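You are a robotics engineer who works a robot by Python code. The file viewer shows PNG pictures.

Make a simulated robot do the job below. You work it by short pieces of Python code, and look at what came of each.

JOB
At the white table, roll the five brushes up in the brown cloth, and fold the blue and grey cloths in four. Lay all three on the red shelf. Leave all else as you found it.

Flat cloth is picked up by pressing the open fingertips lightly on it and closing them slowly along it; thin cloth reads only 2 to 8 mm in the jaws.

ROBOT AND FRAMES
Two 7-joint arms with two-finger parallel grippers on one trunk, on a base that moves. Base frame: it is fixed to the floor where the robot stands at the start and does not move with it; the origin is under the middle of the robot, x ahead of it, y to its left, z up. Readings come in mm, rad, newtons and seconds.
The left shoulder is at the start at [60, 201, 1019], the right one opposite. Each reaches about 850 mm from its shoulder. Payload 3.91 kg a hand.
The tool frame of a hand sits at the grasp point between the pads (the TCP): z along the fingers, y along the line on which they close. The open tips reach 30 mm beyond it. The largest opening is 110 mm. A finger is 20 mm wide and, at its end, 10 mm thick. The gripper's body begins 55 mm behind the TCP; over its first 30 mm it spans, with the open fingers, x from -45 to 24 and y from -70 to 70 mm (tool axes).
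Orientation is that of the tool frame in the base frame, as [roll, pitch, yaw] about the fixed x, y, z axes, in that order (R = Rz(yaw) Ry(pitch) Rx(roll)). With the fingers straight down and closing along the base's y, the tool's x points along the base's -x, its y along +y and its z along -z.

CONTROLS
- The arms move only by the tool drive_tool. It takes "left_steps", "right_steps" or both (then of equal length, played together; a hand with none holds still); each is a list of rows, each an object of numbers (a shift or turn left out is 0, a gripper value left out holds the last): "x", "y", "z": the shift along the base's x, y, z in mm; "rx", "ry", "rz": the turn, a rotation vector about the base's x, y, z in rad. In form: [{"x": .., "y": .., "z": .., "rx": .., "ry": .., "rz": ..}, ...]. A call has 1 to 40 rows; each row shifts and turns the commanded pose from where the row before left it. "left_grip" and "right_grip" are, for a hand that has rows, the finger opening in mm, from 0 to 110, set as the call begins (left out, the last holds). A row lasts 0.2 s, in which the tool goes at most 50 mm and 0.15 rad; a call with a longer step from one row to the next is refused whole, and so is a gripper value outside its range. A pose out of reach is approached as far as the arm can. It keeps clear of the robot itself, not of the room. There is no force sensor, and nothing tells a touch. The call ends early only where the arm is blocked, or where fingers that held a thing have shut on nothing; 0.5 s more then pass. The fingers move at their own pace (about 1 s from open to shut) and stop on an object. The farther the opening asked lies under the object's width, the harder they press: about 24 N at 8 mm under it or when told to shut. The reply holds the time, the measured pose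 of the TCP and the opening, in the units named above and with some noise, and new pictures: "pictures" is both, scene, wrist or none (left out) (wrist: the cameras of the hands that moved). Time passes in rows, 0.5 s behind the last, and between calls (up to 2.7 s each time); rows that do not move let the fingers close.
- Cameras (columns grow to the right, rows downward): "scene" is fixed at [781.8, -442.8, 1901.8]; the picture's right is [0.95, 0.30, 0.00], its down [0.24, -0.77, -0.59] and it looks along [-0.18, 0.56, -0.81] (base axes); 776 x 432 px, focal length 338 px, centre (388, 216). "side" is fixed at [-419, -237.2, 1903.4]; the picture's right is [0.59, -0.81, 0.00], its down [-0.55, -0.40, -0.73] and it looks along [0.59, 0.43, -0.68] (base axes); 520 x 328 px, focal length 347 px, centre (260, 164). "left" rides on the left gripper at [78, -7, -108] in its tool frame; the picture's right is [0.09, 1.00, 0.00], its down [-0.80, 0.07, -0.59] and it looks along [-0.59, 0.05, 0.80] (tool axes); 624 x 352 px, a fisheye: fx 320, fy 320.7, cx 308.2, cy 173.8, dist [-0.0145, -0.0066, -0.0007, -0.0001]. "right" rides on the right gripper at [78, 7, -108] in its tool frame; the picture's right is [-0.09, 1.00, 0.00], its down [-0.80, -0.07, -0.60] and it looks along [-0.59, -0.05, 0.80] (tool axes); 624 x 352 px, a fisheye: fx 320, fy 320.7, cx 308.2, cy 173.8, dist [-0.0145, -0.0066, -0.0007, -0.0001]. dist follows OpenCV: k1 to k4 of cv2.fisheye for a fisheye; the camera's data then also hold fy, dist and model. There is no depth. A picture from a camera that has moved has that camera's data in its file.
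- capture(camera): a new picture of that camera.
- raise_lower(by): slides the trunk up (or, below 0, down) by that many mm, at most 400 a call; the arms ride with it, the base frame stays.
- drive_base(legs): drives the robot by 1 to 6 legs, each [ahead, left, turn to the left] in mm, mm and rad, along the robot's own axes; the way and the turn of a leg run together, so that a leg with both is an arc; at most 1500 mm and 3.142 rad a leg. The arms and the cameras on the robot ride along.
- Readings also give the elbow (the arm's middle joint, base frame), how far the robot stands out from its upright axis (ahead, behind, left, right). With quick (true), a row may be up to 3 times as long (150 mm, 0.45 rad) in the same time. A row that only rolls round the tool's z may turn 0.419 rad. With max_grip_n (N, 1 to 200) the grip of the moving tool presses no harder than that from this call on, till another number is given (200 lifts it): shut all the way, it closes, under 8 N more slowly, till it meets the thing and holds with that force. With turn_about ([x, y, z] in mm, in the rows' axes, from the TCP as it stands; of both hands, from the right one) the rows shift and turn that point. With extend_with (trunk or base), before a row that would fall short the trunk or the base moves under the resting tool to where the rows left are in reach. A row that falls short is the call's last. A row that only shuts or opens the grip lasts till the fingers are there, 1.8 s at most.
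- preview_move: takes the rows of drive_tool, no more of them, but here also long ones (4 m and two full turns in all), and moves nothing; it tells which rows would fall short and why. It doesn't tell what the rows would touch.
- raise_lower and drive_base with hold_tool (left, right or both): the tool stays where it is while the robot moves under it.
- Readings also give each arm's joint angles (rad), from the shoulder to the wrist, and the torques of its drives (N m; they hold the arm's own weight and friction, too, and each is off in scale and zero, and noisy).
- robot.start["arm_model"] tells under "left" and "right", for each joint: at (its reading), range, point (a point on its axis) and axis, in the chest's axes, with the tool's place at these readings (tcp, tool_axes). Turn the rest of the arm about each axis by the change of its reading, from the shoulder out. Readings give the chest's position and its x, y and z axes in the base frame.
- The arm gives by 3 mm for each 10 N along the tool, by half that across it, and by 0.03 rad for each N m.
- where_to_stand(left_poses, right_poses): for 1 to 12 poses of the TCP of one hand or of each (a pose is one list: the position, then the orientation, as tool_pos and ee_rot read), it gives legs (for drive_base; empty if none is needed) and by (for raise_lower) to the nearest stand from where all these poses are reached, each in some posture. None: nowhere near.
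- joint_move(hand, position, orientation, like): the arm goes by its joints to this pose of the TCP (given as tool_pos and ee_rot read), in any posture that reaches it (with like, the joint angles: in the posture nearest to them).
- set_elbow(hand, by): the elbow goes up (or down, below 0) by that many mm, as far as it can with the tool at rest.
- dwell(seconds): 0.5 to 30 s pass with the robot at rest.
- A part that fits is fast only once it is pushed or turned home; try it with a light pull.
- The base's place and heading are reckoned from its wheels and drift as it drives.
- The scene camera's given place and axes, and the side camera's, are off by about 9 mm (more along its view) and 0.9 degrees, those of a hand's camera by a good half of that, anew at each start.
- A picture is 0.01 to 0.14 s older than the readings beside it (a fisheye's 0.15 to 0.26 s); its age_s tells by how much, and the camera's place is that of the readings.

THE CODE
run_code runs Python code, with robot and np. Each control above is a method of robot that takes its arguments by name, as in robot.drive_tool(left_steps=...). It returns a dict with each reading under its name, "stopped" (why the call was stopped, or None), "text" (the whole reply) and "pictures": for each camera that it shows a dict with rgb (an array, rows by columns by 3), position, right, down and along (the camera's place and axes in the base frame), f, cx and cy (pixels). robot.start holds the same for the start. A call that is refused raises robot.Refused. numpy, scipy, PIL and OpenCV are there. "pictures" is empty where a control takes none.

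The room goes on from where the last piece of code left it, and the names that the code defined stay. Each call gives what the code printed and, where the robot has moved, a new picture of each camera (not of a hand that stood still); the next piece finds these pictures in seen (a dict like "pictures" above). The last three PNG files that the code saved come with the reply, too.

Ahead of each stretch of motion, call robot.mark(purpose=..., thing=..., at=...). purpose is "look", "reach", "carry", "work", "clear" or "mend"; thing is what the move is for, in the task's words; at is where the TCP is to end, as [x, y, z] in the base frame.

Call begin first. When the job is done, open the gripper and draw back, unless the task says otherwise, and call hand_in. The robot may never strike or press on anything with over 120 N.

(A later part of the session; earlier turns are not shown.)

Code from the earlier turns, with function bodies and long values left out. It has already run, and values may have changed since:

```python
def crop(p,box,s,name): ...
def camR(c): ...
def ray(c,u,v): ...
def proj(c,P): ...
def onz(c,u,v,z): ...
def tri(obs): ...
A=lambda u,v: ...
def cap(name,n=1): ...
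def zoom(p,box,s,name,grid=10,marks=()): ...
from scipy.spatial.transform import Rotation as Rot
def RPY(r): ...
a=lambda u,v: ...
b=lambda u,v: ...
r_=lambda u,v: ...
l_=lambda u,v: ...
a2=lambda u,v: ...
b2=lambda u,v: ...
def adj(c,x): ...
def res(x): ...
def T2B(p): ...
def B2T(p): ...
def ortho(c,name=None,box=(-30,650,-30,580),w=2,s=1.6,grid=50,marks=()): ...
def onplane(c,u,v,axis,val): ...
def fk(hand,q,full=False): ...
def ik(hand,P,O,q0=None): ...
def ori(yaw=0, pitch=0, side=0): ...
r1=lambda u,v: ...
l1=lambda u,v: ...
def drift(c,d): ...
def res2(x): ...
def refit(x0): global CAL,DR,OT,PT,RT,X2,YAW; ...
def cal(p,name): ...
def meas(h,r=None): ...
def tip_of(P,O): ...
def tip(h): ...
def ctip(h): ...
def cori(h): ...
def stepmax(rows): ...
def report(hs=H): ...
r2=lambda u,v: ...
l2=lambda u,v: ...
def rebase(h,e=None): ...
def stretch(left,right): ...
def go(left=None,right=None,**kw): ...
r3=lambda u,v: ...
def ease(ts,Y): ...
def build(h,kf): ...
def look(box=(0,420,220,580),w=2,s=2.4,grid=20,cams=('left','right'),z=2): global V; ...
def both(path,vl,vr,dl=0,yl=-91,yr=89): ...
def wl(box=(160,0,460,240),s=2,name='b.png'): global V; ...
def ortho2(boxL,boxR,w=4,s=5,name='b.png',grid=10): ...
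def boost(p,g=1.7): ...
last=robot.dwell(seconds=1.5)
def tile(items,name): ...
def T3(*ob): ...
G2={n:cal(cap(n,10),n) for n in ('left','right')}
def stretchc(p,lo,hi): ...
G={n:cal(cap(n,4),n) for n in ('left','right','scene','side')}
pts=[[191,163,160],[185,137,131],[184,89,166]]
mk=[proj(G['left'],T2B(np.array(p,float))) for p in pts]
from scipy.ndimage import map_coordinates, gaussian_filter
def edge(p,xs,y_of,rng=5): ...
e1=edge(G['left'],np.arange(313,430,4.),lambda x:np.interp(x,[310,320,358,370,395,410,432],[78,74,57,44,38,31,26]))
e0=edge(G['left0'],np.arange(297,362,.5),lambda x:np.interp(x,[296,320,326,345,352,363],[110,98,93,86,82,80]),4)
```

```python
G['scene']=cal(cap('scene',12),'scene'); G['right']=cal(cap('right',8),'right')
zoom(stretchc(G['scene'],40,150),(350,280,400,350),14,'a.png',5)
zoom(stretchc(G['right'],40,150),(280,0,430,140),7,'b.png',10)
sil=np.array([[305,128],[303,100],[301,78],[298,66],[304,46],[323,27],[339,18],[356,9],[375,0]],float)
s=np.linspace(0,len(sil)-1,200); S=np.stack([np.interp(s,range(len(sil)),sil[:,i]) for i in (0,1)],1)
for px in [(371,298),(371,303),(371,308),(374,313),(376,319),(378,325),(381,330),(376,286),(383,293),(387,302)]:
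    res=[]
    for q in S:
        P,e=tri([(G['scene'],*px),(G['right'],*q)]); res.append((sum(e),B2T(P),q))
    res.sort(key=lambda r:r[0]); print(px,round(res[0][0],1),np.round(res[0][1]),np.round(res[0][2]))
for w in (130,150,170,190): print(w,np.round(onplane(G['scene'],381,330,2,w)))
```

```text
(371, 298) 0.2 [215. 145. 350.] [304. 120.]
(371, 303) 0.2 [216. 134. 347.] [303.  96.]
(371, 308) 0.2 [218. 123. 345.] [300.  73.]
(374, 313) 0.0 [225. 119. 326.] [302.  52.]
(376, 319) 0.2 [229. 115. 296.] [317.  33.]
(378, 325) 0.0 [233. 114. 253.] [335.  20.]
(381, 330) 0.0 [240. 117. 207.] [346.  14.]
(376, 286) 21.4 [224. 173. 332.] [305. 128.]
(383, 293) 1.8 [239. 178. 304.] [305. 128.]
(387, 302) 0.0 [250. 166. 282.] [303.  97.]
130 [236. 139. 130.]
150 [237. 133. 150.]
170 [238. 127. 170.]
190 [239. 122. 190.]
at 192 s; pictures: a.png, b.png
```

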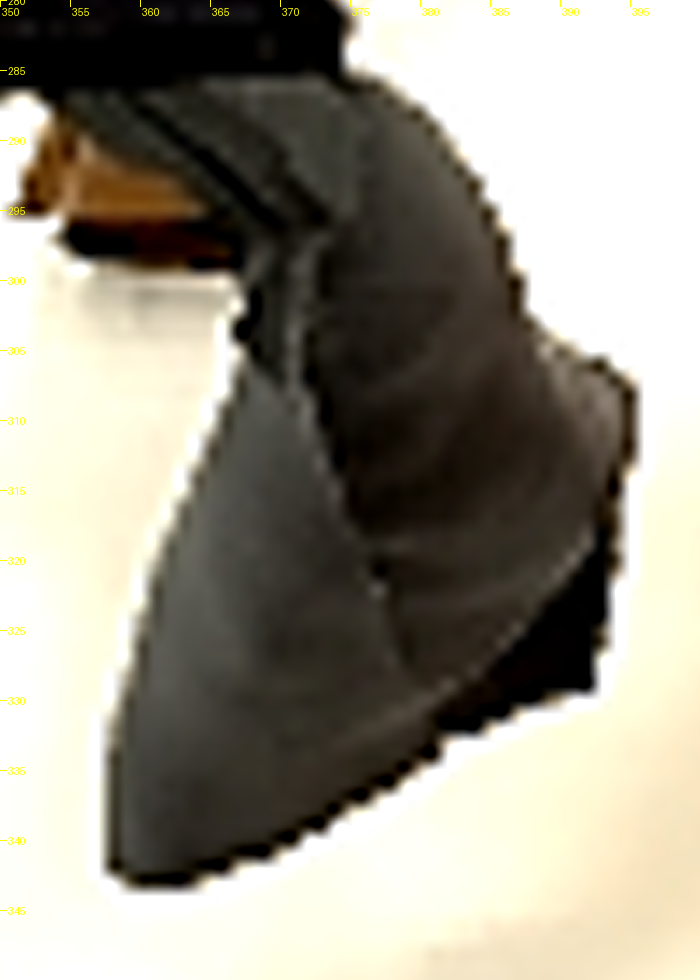

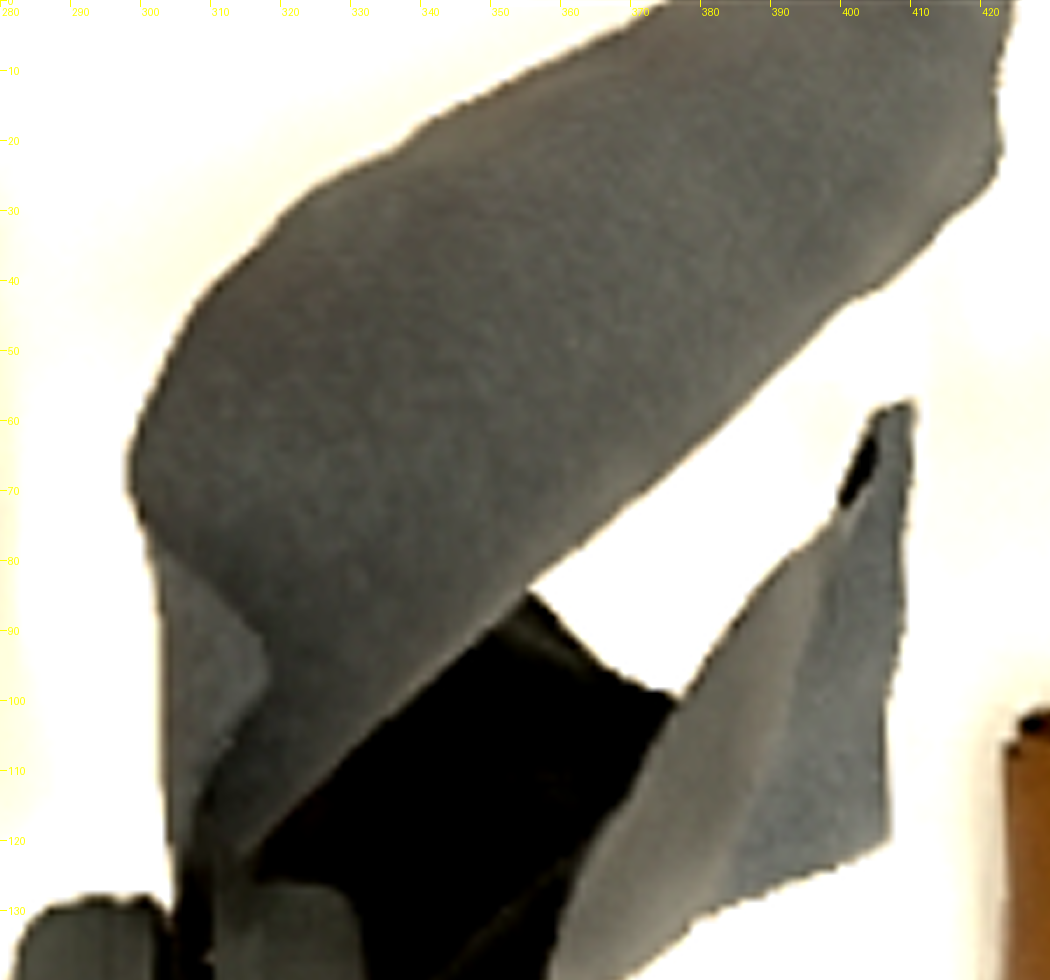

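```python
RZ=lambda a: Rot.from_euler('z',a,degrees=True).as_matrix()
print(np.round(last['right_joint angles'],2),np.round(last['left_joint angles'],2))
print([j['range'] for j in robot.start['arm_model']['right']['joints']] if 'joints' in robot.start['arm_model']['right'] else robot.start['arm_model']['right'])
r=go(right=[(12,[215,160,350],RZ(78)@ori(90,25))],left=[(12,[252,280,172],None)],preview=True)
r=go(right=[(12,[215,160,350],RZ(78)@ori(90,25)),(10,[250,60,290],ori(180,0)),(8,[150,60,150],None),(8,[290,60,15],ori(180,-10))],preview=True)
```

```text
[-0.36  0.09  0.07  1.56 -0.51  1.24 -1.12] [ 0.52  0.89  0.79  1.88  0.82  0.65 -2.23]
{'at': [0.21817, 0.39026, -0.04817, 1.41372, -0.33493, 1.2603, -0.17104], 'range': [[-2.25147, 2.25147], [-1.46608, 2.05949], [-2.56563, 2.56563], [0.03491, 2.6529], [-2.86234, 2.86234], [-2.00713, 2.00713], [-3.00197, 3.00197]], 'point': [[58.2, -145.6, -150.7], [57.9, -200.7, 0.5], [95.3, -240.6, 85.8], [182.8, -333.8, 284.9], [276.6, -350.0, 254.7], [475.8, -384.5, 190.5], [476.1, -384.5, 120.5]], 'axis': [[0.002, 0.3422, -0.9396], [0.2158, 0.9173, 0.3346], [0.3697, -0.3939, 0.8415], [0.2591, 0.9135, 0.3137], [0.9392, -0.1624, -0.3026], [0.1706, 0.9853, 0.0005], [0.0032, 0.0, -1.0]], 'slides': [False, False, False, False, False, False, False], 'tcp': [476.5, -384.5, -14.5], 'tool_axes': [[-1.0, 0.0004, -0.0032], [0.0004, 1.0, 0.0], [0.0032, 0.0, -1.0]]}
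{'left': (np.float64(6.6), np.float64(0.0)), 'right': (np.float64(1.8), np.float64(0.145))} 14
every row is in reach
{'right': (np.float64(34.5), np.float64(0.139))} 40
every row is in reach
at 192 s; pictures: scene, side
```

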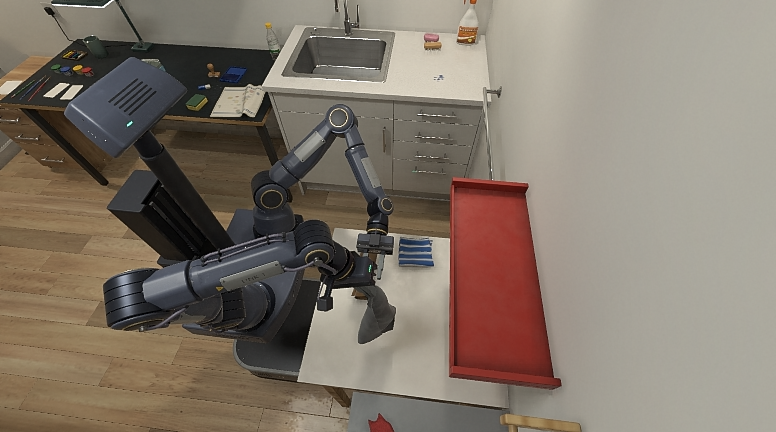

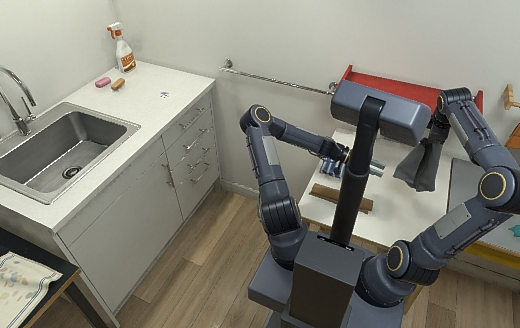

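```python
go(right=[(14,[215,160,350],RZ(78)@ori(90,25))],left=[(14,[252,280,172],None)],mark=('reach','grey cloth, second corner','left'))
G={n:cal(cap(n,4),n) for n in ('left','right','scene','side')}
zoom(boost(G['left'],1.5),(150,0,410,230),4,'a.png',20)
zoom(boost(G['right'],1.4),(250,0,560,220),3.4,'b.png',20)
tile([(boost(G['scene']),(330,260,450,400),5),(boost(G['side']),(350,110,470,230),5)],'c.png')
print(np.round(last['right_joint angles'],2))
```

```text
t 195.2 stopped None
  left tip [251.79 279.91 170.81] err [-0.33 -0.09 -1.18] rot err [0.01 0.09 0.25] w 34.0
  right tip [215.54 159.44 349.71] err [ 0.64 -0.73 -0.36] rot err [ 0.38  0.33 -0.22] w 1.9
[-0.07  0.25  0.09  1.27  0.05  1.53 -2.8 ]
at 196 s; pictures: scene, right, left, side, a.png, b.png, c.png
```

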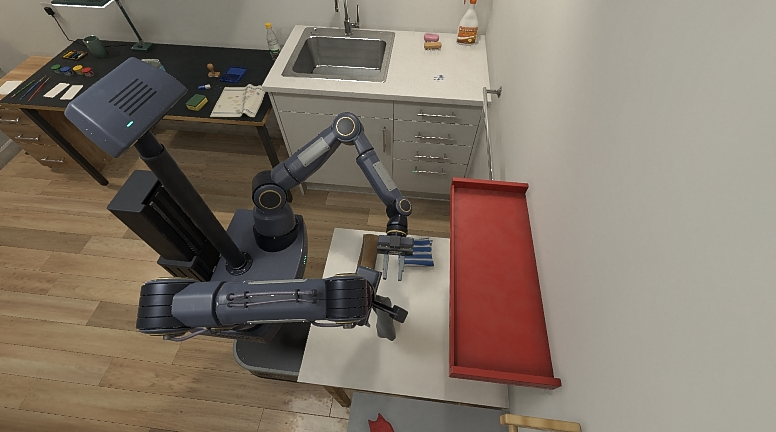

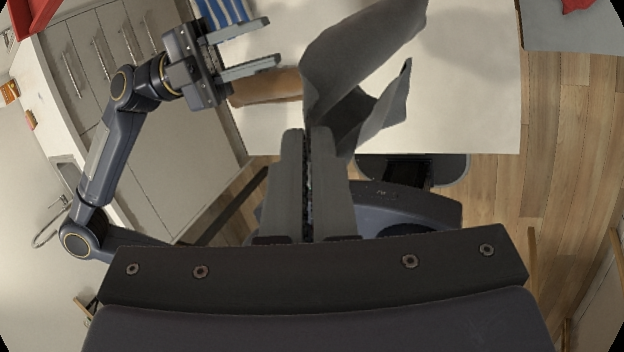

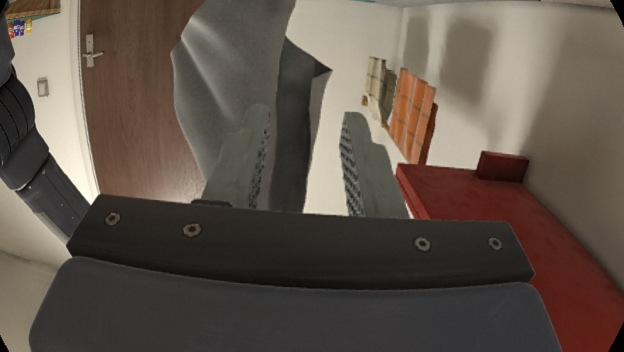

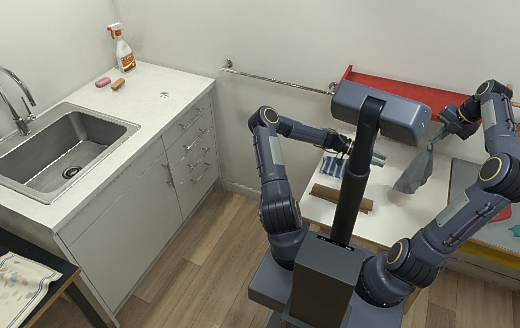

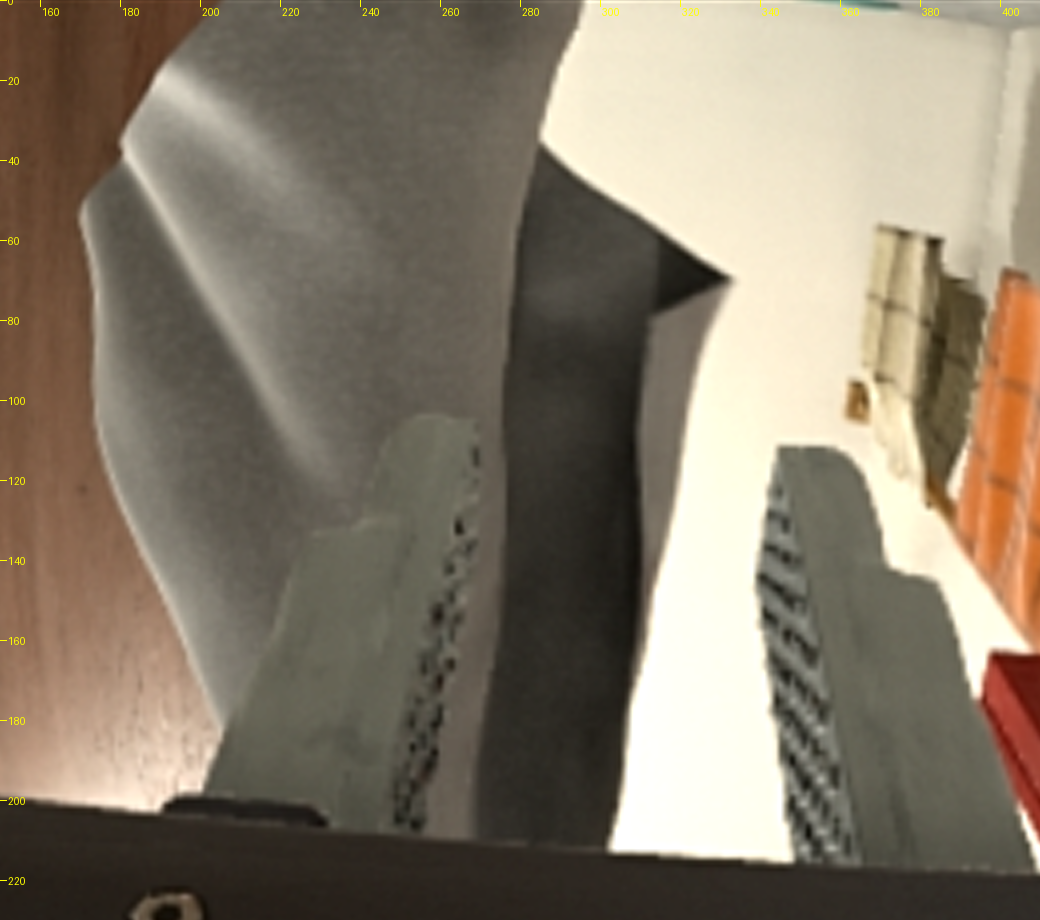

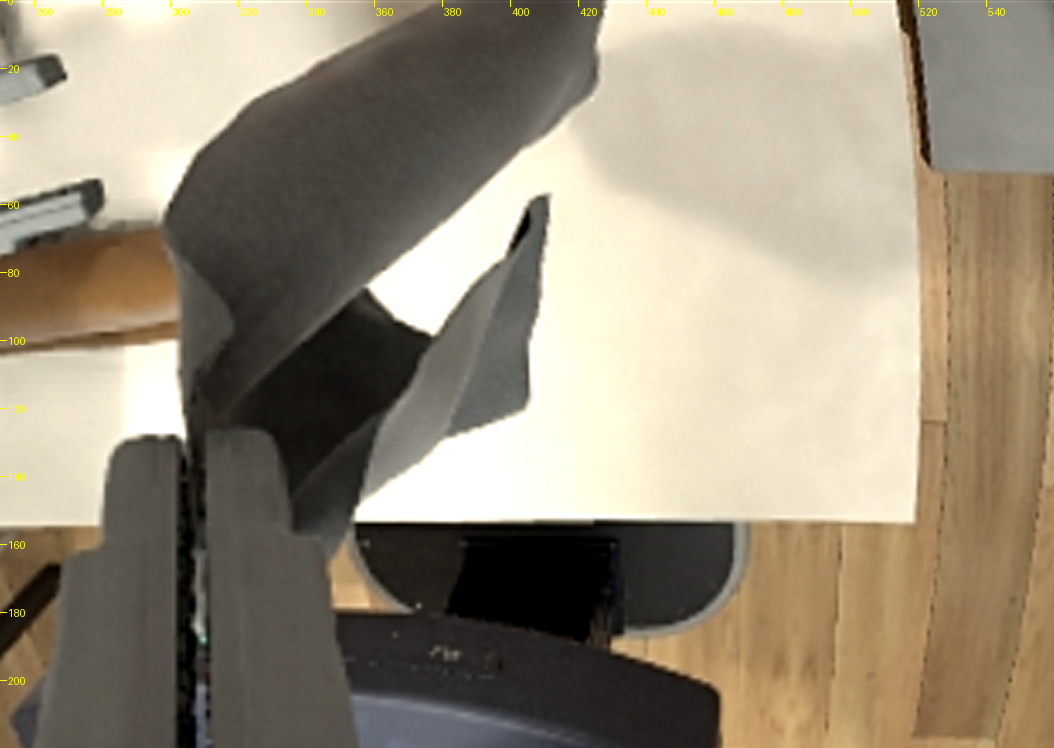

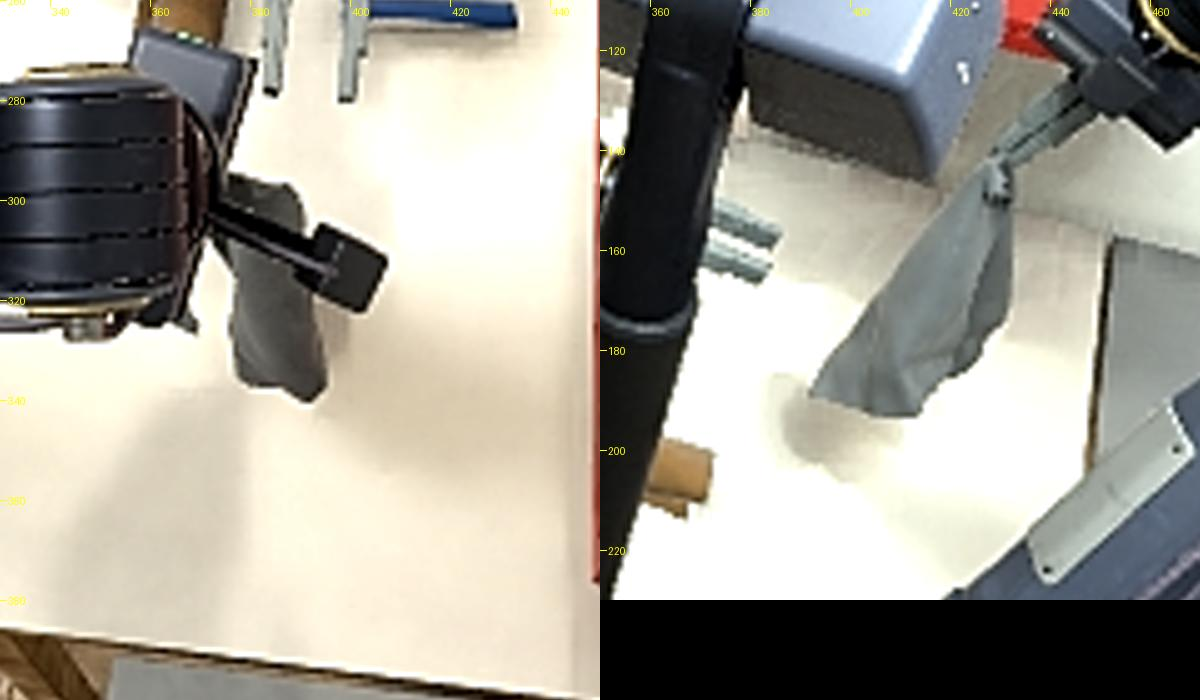

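```python
G={n:cal(cap(n,8),n) for n in ('left','right','scene','side')}
c0=T2B(np.array([215.4,159.5,350.]))
def turned(c,a):
    q=dict(c); R=RZ(a); q['position']=c0+R@(np.array(c['position'])-c0)
    for k in ('right','down','along'): q[k]=R@np.array(c[k])
    return q
G['scene0']=turned(G['scene'],78); G['side0']=turned(G['side'],78); G['l0']=turned(G2['left'],78)
T3(('left',333,70),('scene0',359,343),('side0',434,190))
T3(('left',333,70),('scene',394,339))
T3(('left',313,79),('scene0',380,330))
T3(('left',313,79),('scene0',378,327))
for v in (120,140,160,180,200): 
    P=onplane(G['left'],313,79,1,v); print(np.round(P),np.round(proj(G['scene0'],T2B(P))),np.round(proj(G['scene'],T2B(P))),np.round(proj(G['right'],T2B(P))))
zoom(stretchc(G['left'],30,150),(260,20,360,215),5.4,'a.png',10)
zoom(stretchc(G['scene'],40,150),(365,285,405,345),14,'b.png',5)
```

```text
(('left', 333, 70), ('scene0', 359, 343), ('side0', 434, 190)) [278.12 113.13 163.42] [0.9, 0.2, 1.0]
(('left', 333, 70), ('scene', 394, 339)) [277.51 109.19 164.42] [1.7, 1.7]
(('left', 313, 79), ('scene0', 380, 330)) [254.15 172.32 166.45] [3.8, 3.8]
(('left', 313, 79), ('scene0', 378, 327)) [250.41 167.47 168.48] [7.9, 7.9]
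[260. 120. 174.] [361. 335.] [389. 333.] [415.   3.]
[259. 140. 171.] [368. 334.] [389. 326.] [394.   6.]
[258. 160. 167.] [376. 333.] [390. 319.] [375.  10.]
[257. 180. 164.] [383. 333.] [390. 313.] [357.  13.]
[257. 200. 161.] [390. 332.] [391. 306.] [339.  17.]
at 196 s; pictures: a.png, b.png
```

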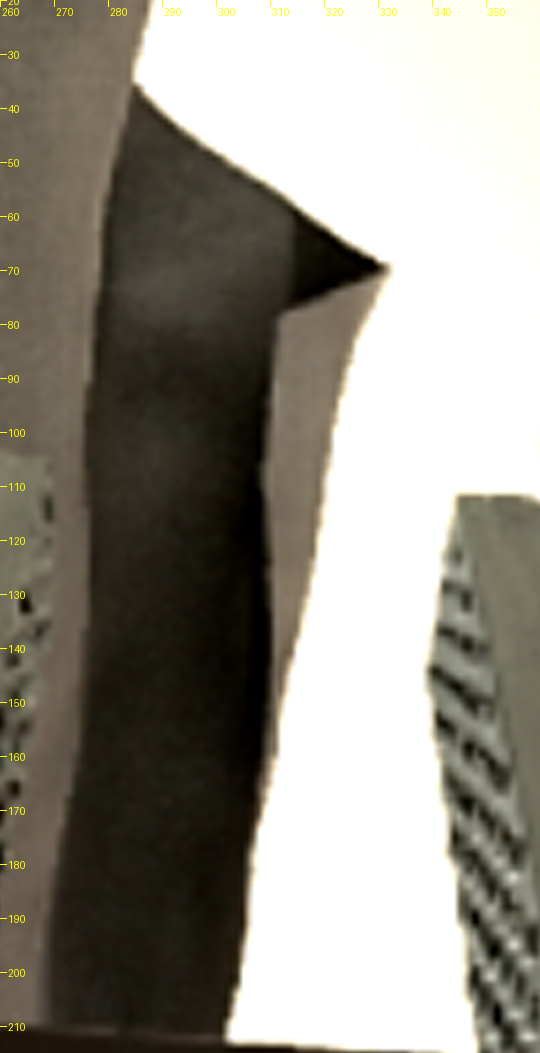

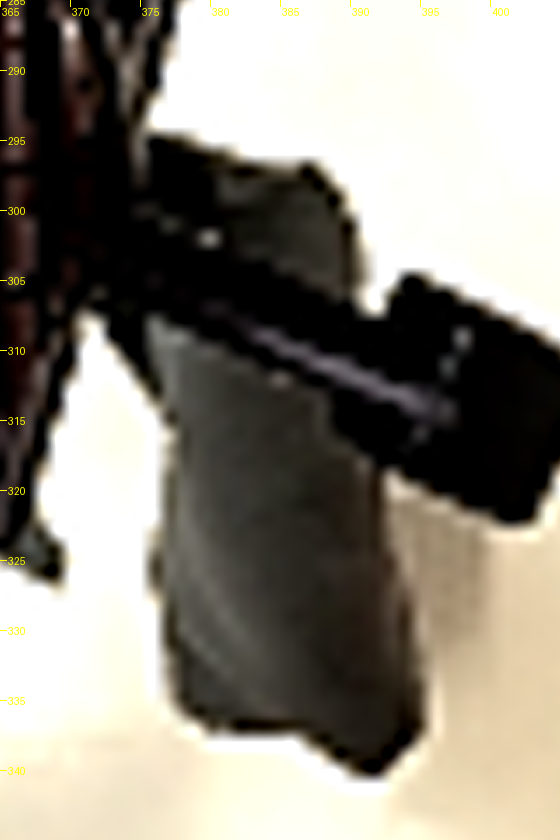

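```python
for px in [(311,90),(309,105),(309,120),(310,140)]: print(np.round(onplane(G['left'],*px,1,172)))
for px in [(279,60),(277,90),(276,120)]: print(np.round(onplane(G['left'],*px,1,205)))
G['l1']=G['left']
go(left=[(3,[259,215,180],None),(4,[259,147,175],None)],lg=28,mark=('reach','grey cloth, second corner'))
G['left']=cal(cap('left',6),'left')
G.update({n:cal(cap(n,4),n) for n in ('right','scene','side')})
zoom(boost(G['left'],1.5),(190,0,450,230),4,'a.png',20)
zoom(boost(G['right'],1.4),(250,0,560,220),3.4,'b.png',20)
```

```text
[257. 172. 175.]
[256. 172. 187.]
[258. 172. 200.]
[260. 172. 218.]
[232. 205. 148.]
[232. 205. 170.]
[232. 205. 192.]
t 197.4 stopped None
  left tip [258.89 146.46 174.38] err [-0.23 -0.54 -0.58] rot err [0.07 0.13 0.26] w 28.1
at 197 s; pictures: scene, left, side, a.png, b.png
```

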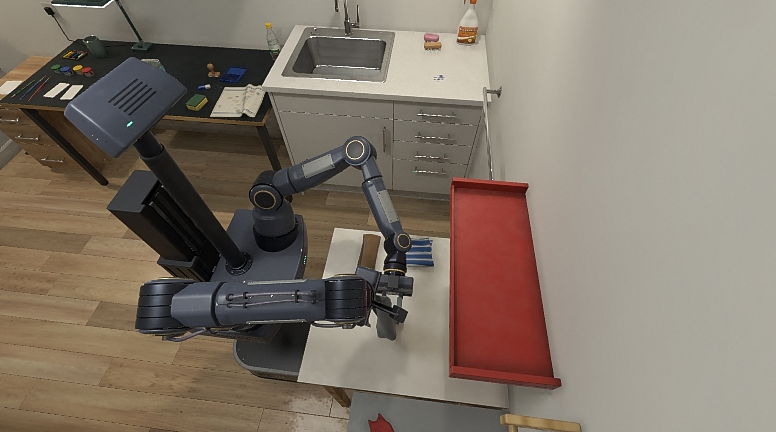

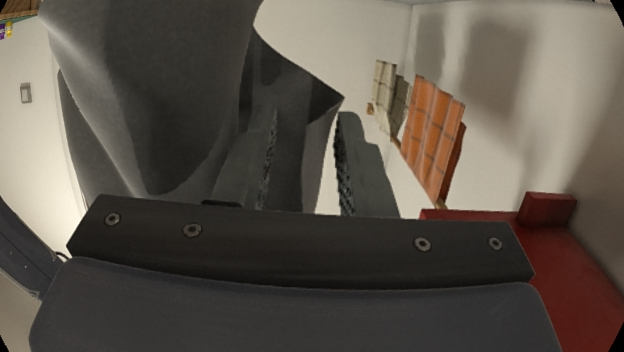

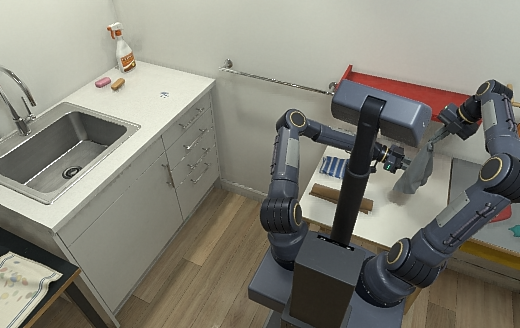

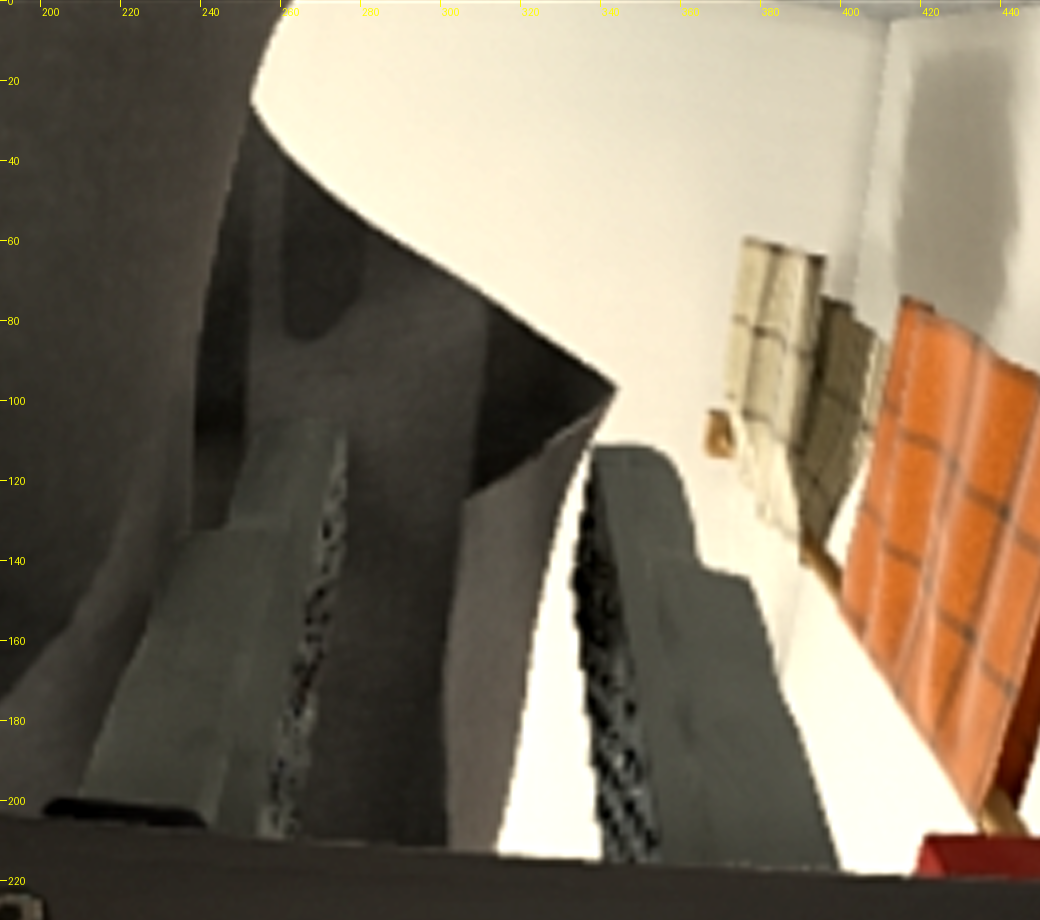

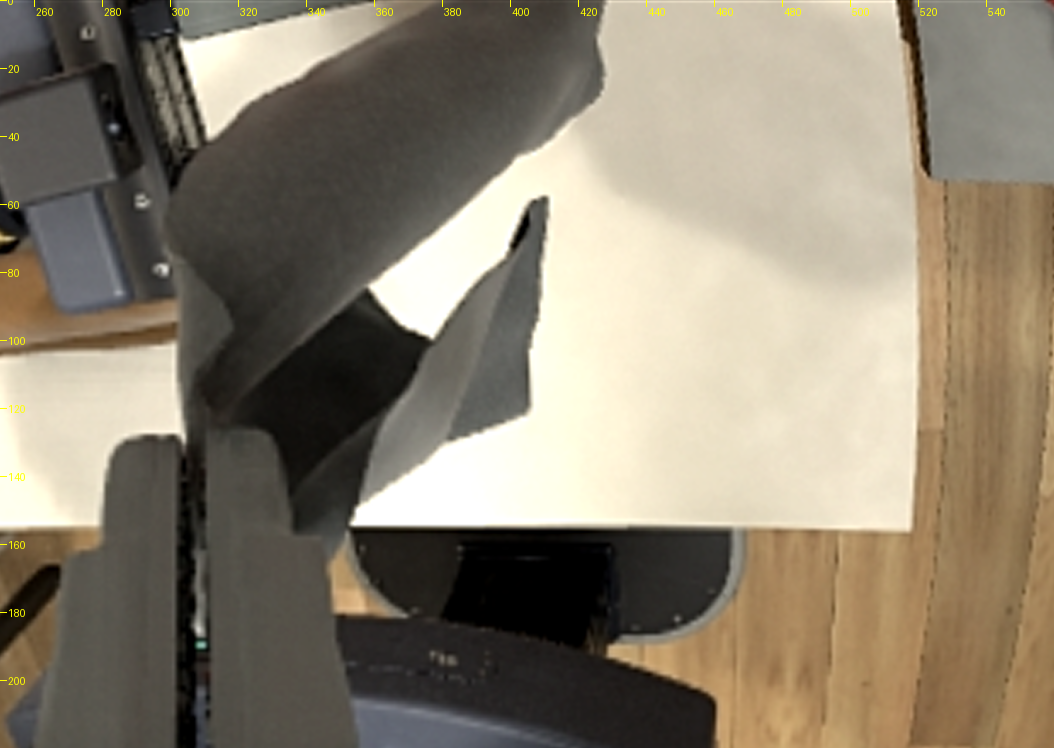

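```python
Dp=T3(('left',306,125),('l1',312.5,78))
T3(('left',344,96.5),('l1',333,70))
P,R=meas('left'); print('in tool',(T2B(Dp)-P)@R)
```

```text
(('left', 306, 125), ('l1', 312.5, 78)) [257.52 182.58 163.01] [0.6, 0.6]
(('left', 344, 96.5), ('l1', 333, 70)) [276.74 137.51 160.71] [0.4, 0.4]
in tool [17.52 -1.19 -3.58]
at 197 s; pictures: none, as the robot has not moved
```

```python
go(left=[(5,None,None)],lg=0,max_grip_n=20,mark=('reach','grey cloth, second corner'))
G={n:cal(cap(n,4),n) for n in ('left','right')}
zoom(boost(G['left'],1.8),(190,0,450,230),4,'a.png',20)
```

```text
t 199.4 stopped None
  left tip [258.75 146.49 174.32] err [-0.33 -0.52 -0.58] rot err [ 0.19 -0.11  0.13] w 1.8
at 199 s; pictures: scene, left, side, a.png
```

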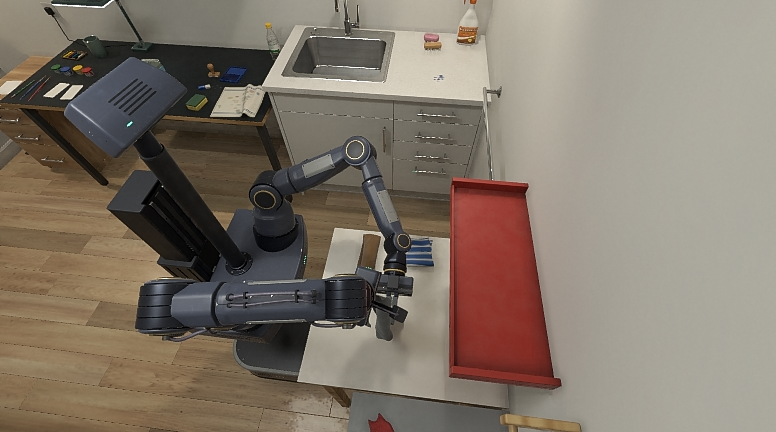

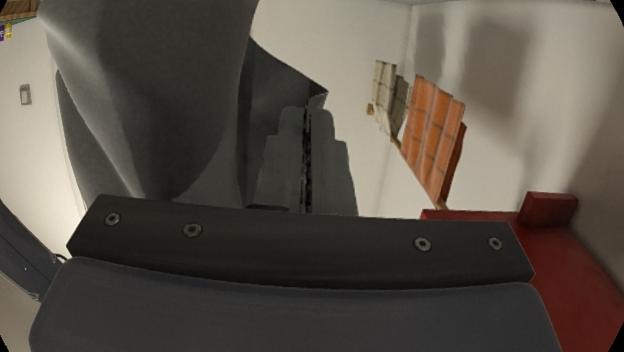

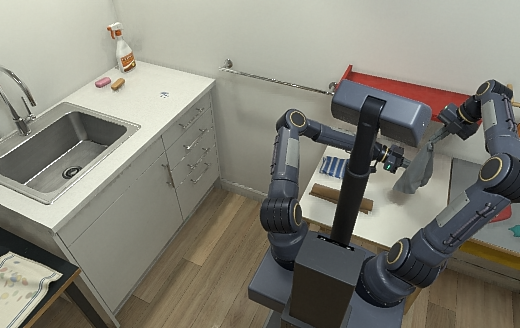

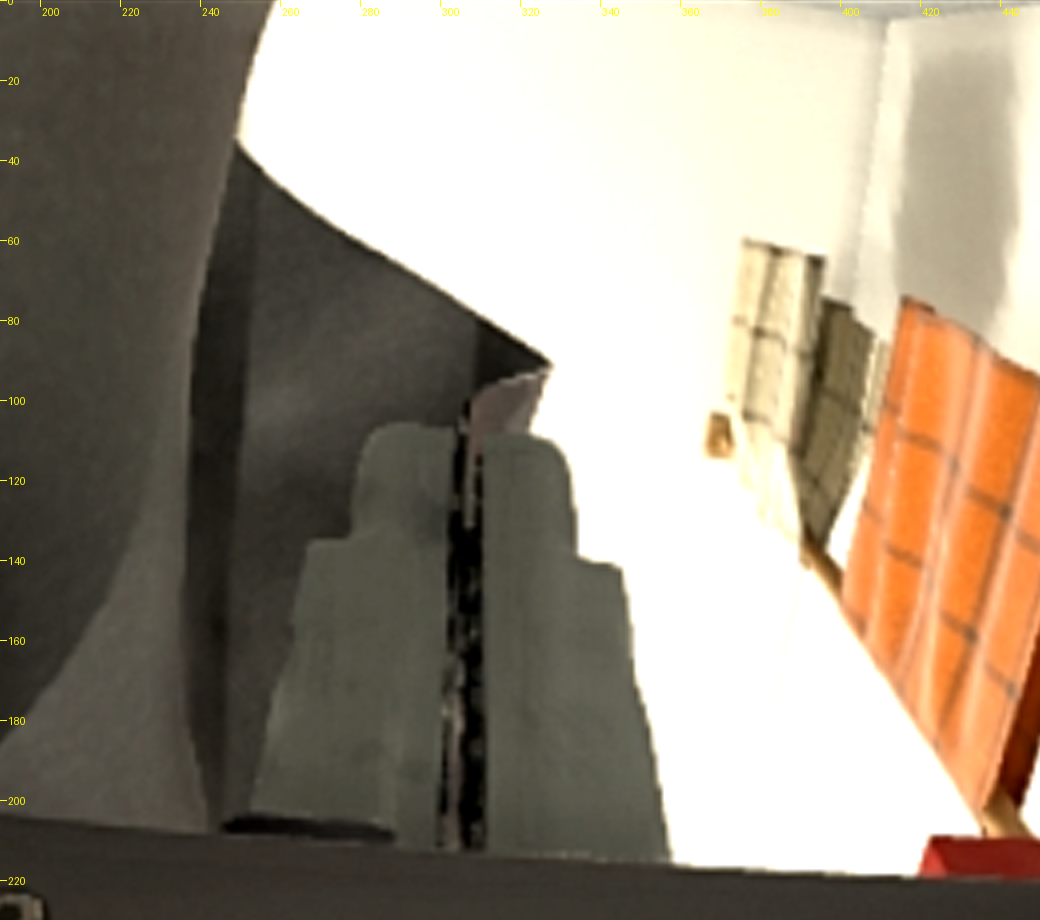

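```python
R0=np.array([215,160,350.]); R1=np.array([265,68,285.])
KL=[];KR=[]
from scipy.spatial.transform import Slerp
SR=Slerp([0,1],Rot.from_matrix([RZ(78)@ori(90,25),ori(172,0,12)]))
for n,s in [(4,.2),(3,.45),(3,.7),(4,1.)]:
    ph=np.radians(-94*(1-s)); L=176+8*s
    Rp=R0+(R1-R0)*s; Lp=Rp+np.array([44*(1-s),L*np.cos(ph),L*np.sin(ph)])
    KR.append((n,Rp,SR(s).as_matrix())); KL.append((n,Lp,ori(-90,0,-80+68*s)))
    print(np.round(Rp),np.round(Lp))
r=go(left=KL,right=KR,preview=True)
```

```text
[225. 142. 337.] [260. 187. 165.]
[238. 119. 321.] [262. 230. 180.]
[250.  96. 304.] [263. 256. 219.]
[265.  68. 285.] [265. 252. 285.]
{'left': (np.float64(23.7), np.float64(0.117)), 'right': (np.float64(11.7), np.float64(0.024))} 14
every row is in reach
at 199 s; pictures: scene, side
```

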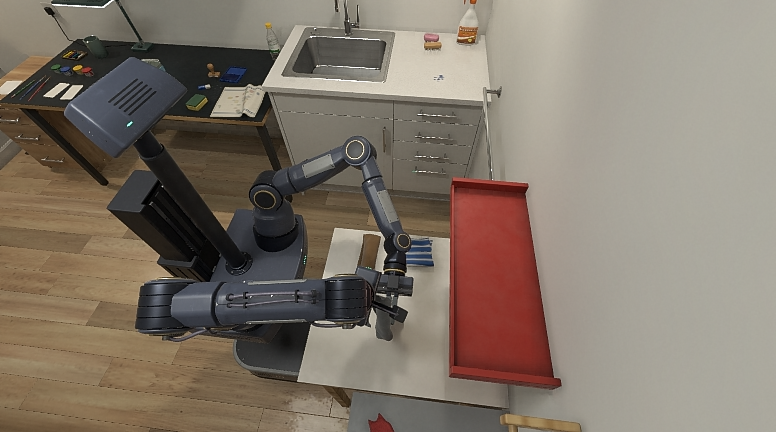

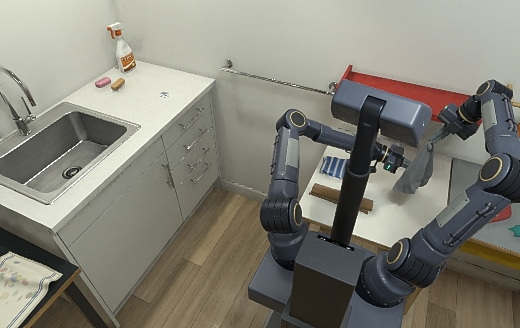

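```python
go(left=KL,right=KR,mark=('work','grey cloth, spread it out'))
G={n:cal(cap(n,4),n) for n in ('left','right','scene','side')}
zoom(boost(G['left'],1.3),(120,0,520,230),2.6,'a.png',20)
zoom(boost(G['right'],1.3),(100,0,500,230),2.6,'b.png',20)
tile([(boost(G['scene']),(340,230,460,380),5),(boost(G['side']),(350,110,480,230),5)],'c.png')
print(np.round(last['right_joint angles'],2))
```

```text
t 202.7 stopped None
  left tip [264.12 249.65 284.66] err [-0.86 -2.45 -0.32] rot err [ 0.2   0.02 -0.07] w 1.8
  right tip [265.39  68.73 285.24] err [0.31 0.48 0.18] rot err [ 0.5  -0.24  0.29] w 2.2
[ 0.02  0.46  0.03  1.08 -0.14  1.6  -3.02]
at 204 s; pictures: scene, right, left, side, a.png, b.png, c.png
```

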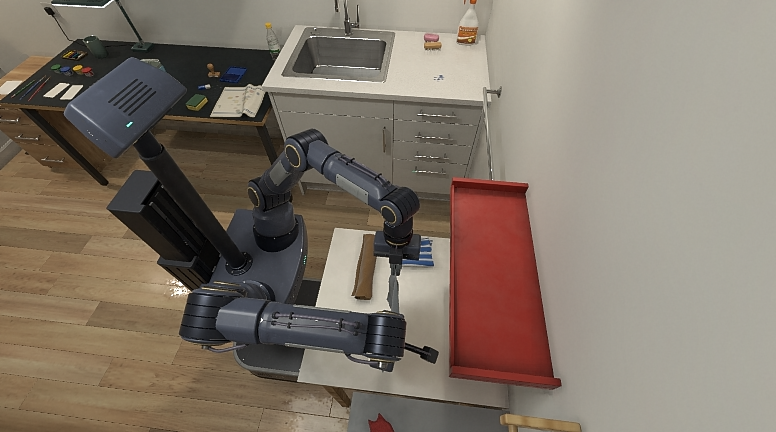

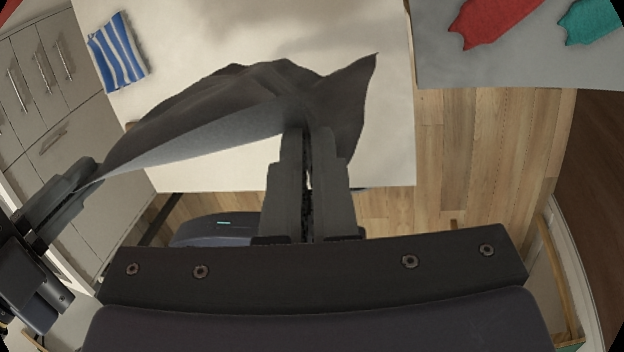

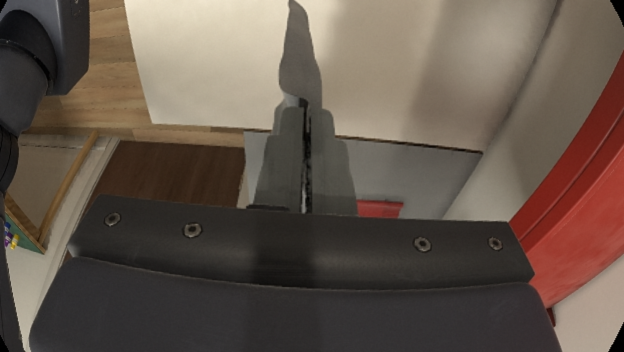

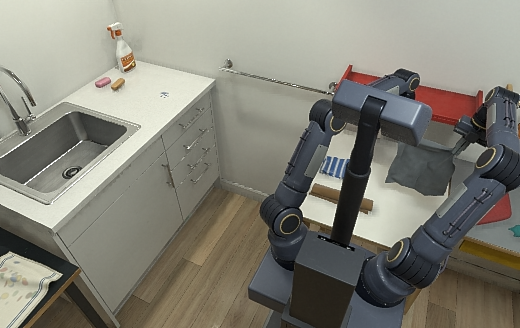

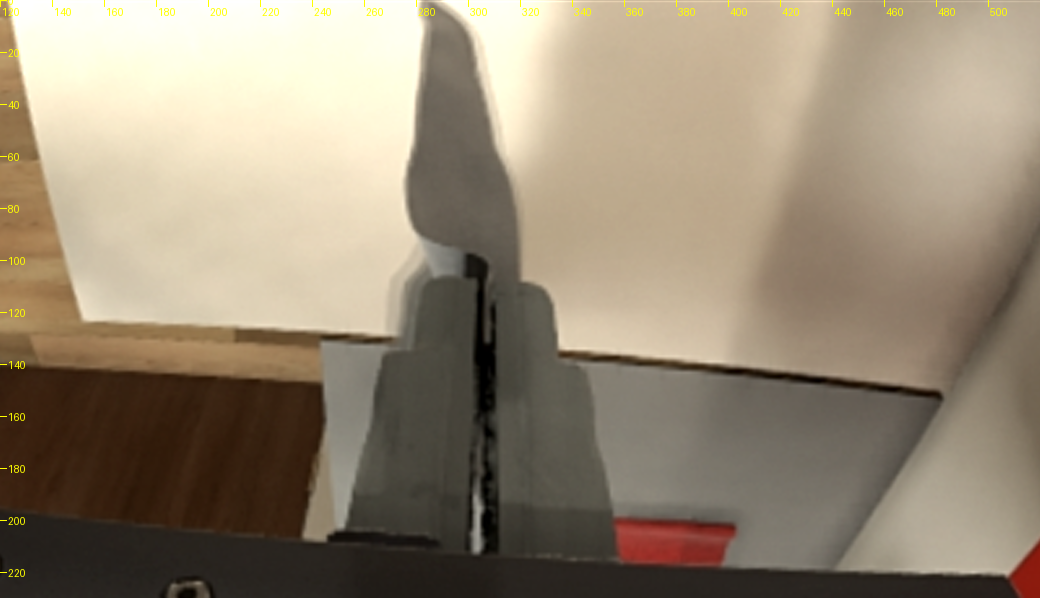

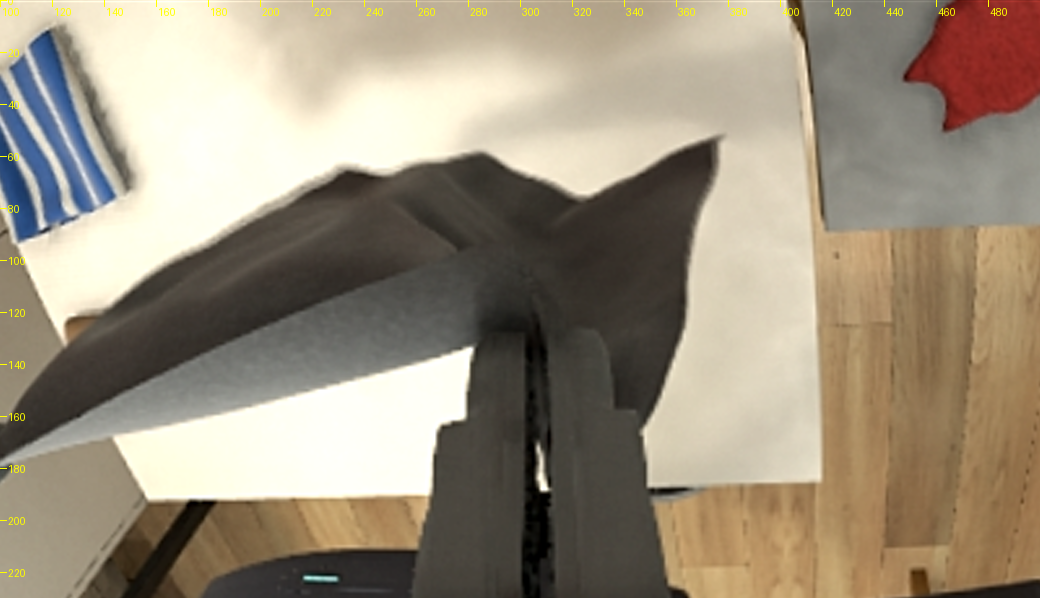

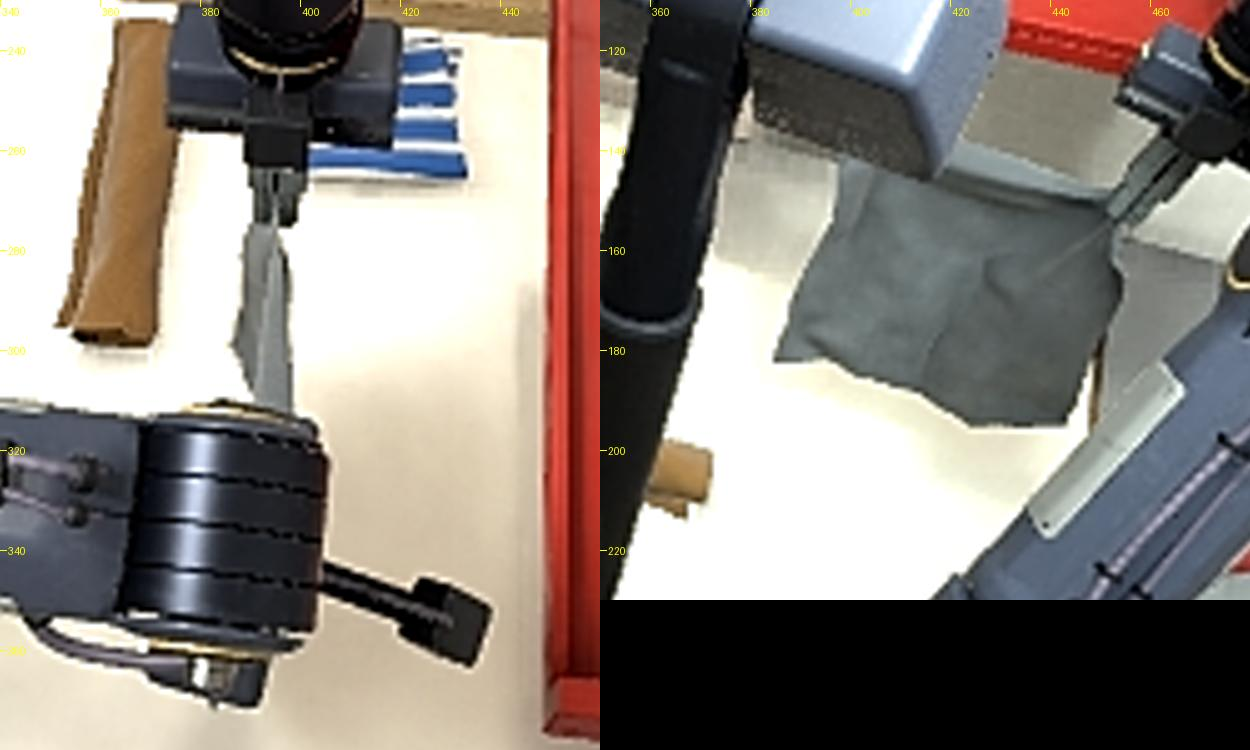

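```python
G={n:cal(cap(n,6),n) for n in ('left','right','scene','side')}
r=G['left']['r']; print(tip_of(*meas('left',r)),tip_of(*meas('right',r)),r['left_gripper_width'],r['right_gripper_width'],r['right_joint angles'])
zoom(boost(G['left'],1.5),(220,0,400,230),4.2,'a.png',20)
zoom(boost(G['right'],1.5),(40,20,420,240),3.4,'b.png',20)
zoom(boost(G['side'],1.7),(375,125,475,205),11,'c.png',10)
```

```text
Traceback (most recent call last):
  File "code99", line 2, in <module>
    r=G['left']['r']; print(tip_of(*meas('left',r)),tip_of(*meas('right',r)),r['left_gripper_width'],r['right_gripper_width'],r['right_joint angles'])
                                    ~~~~^^^^^^^^^^
  File "code13", line 6, in meas
    return np.array(r[h+'_tool_pos'],float),RPY(r[h+'_ee_rot'])
                    ~^^^^^^^^^^^^^^^
KeyError: 'left_tool_pos'
at 204 s; pictures: none, as the robot has not moved
```

```python
print(G['left']['r'].keys())
zoom(boost(G['left'],1.5),(220,0,400,230),4.2,'a.png',20)
zoom(boost(G['right'],1.5),(40,20,420,240),3.4,'b.png',20)
zoom(boost(G['side'],1.7),(375,125,475,205),11,'c.png',10)
print(last['left_joint torques'],last['right_joint torques'])
```

```text
dict_keys(['stopped', 'text', 'taken'])
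[-3.11, -15.65, -0.24, -6.08, -0.6, 0.57, 0.1] [-1.72, -11.55, -0.97, -5.78, -0.87, -0.22, 0.03]
at 204 s; pictures: a.png, b.png, c.png
```

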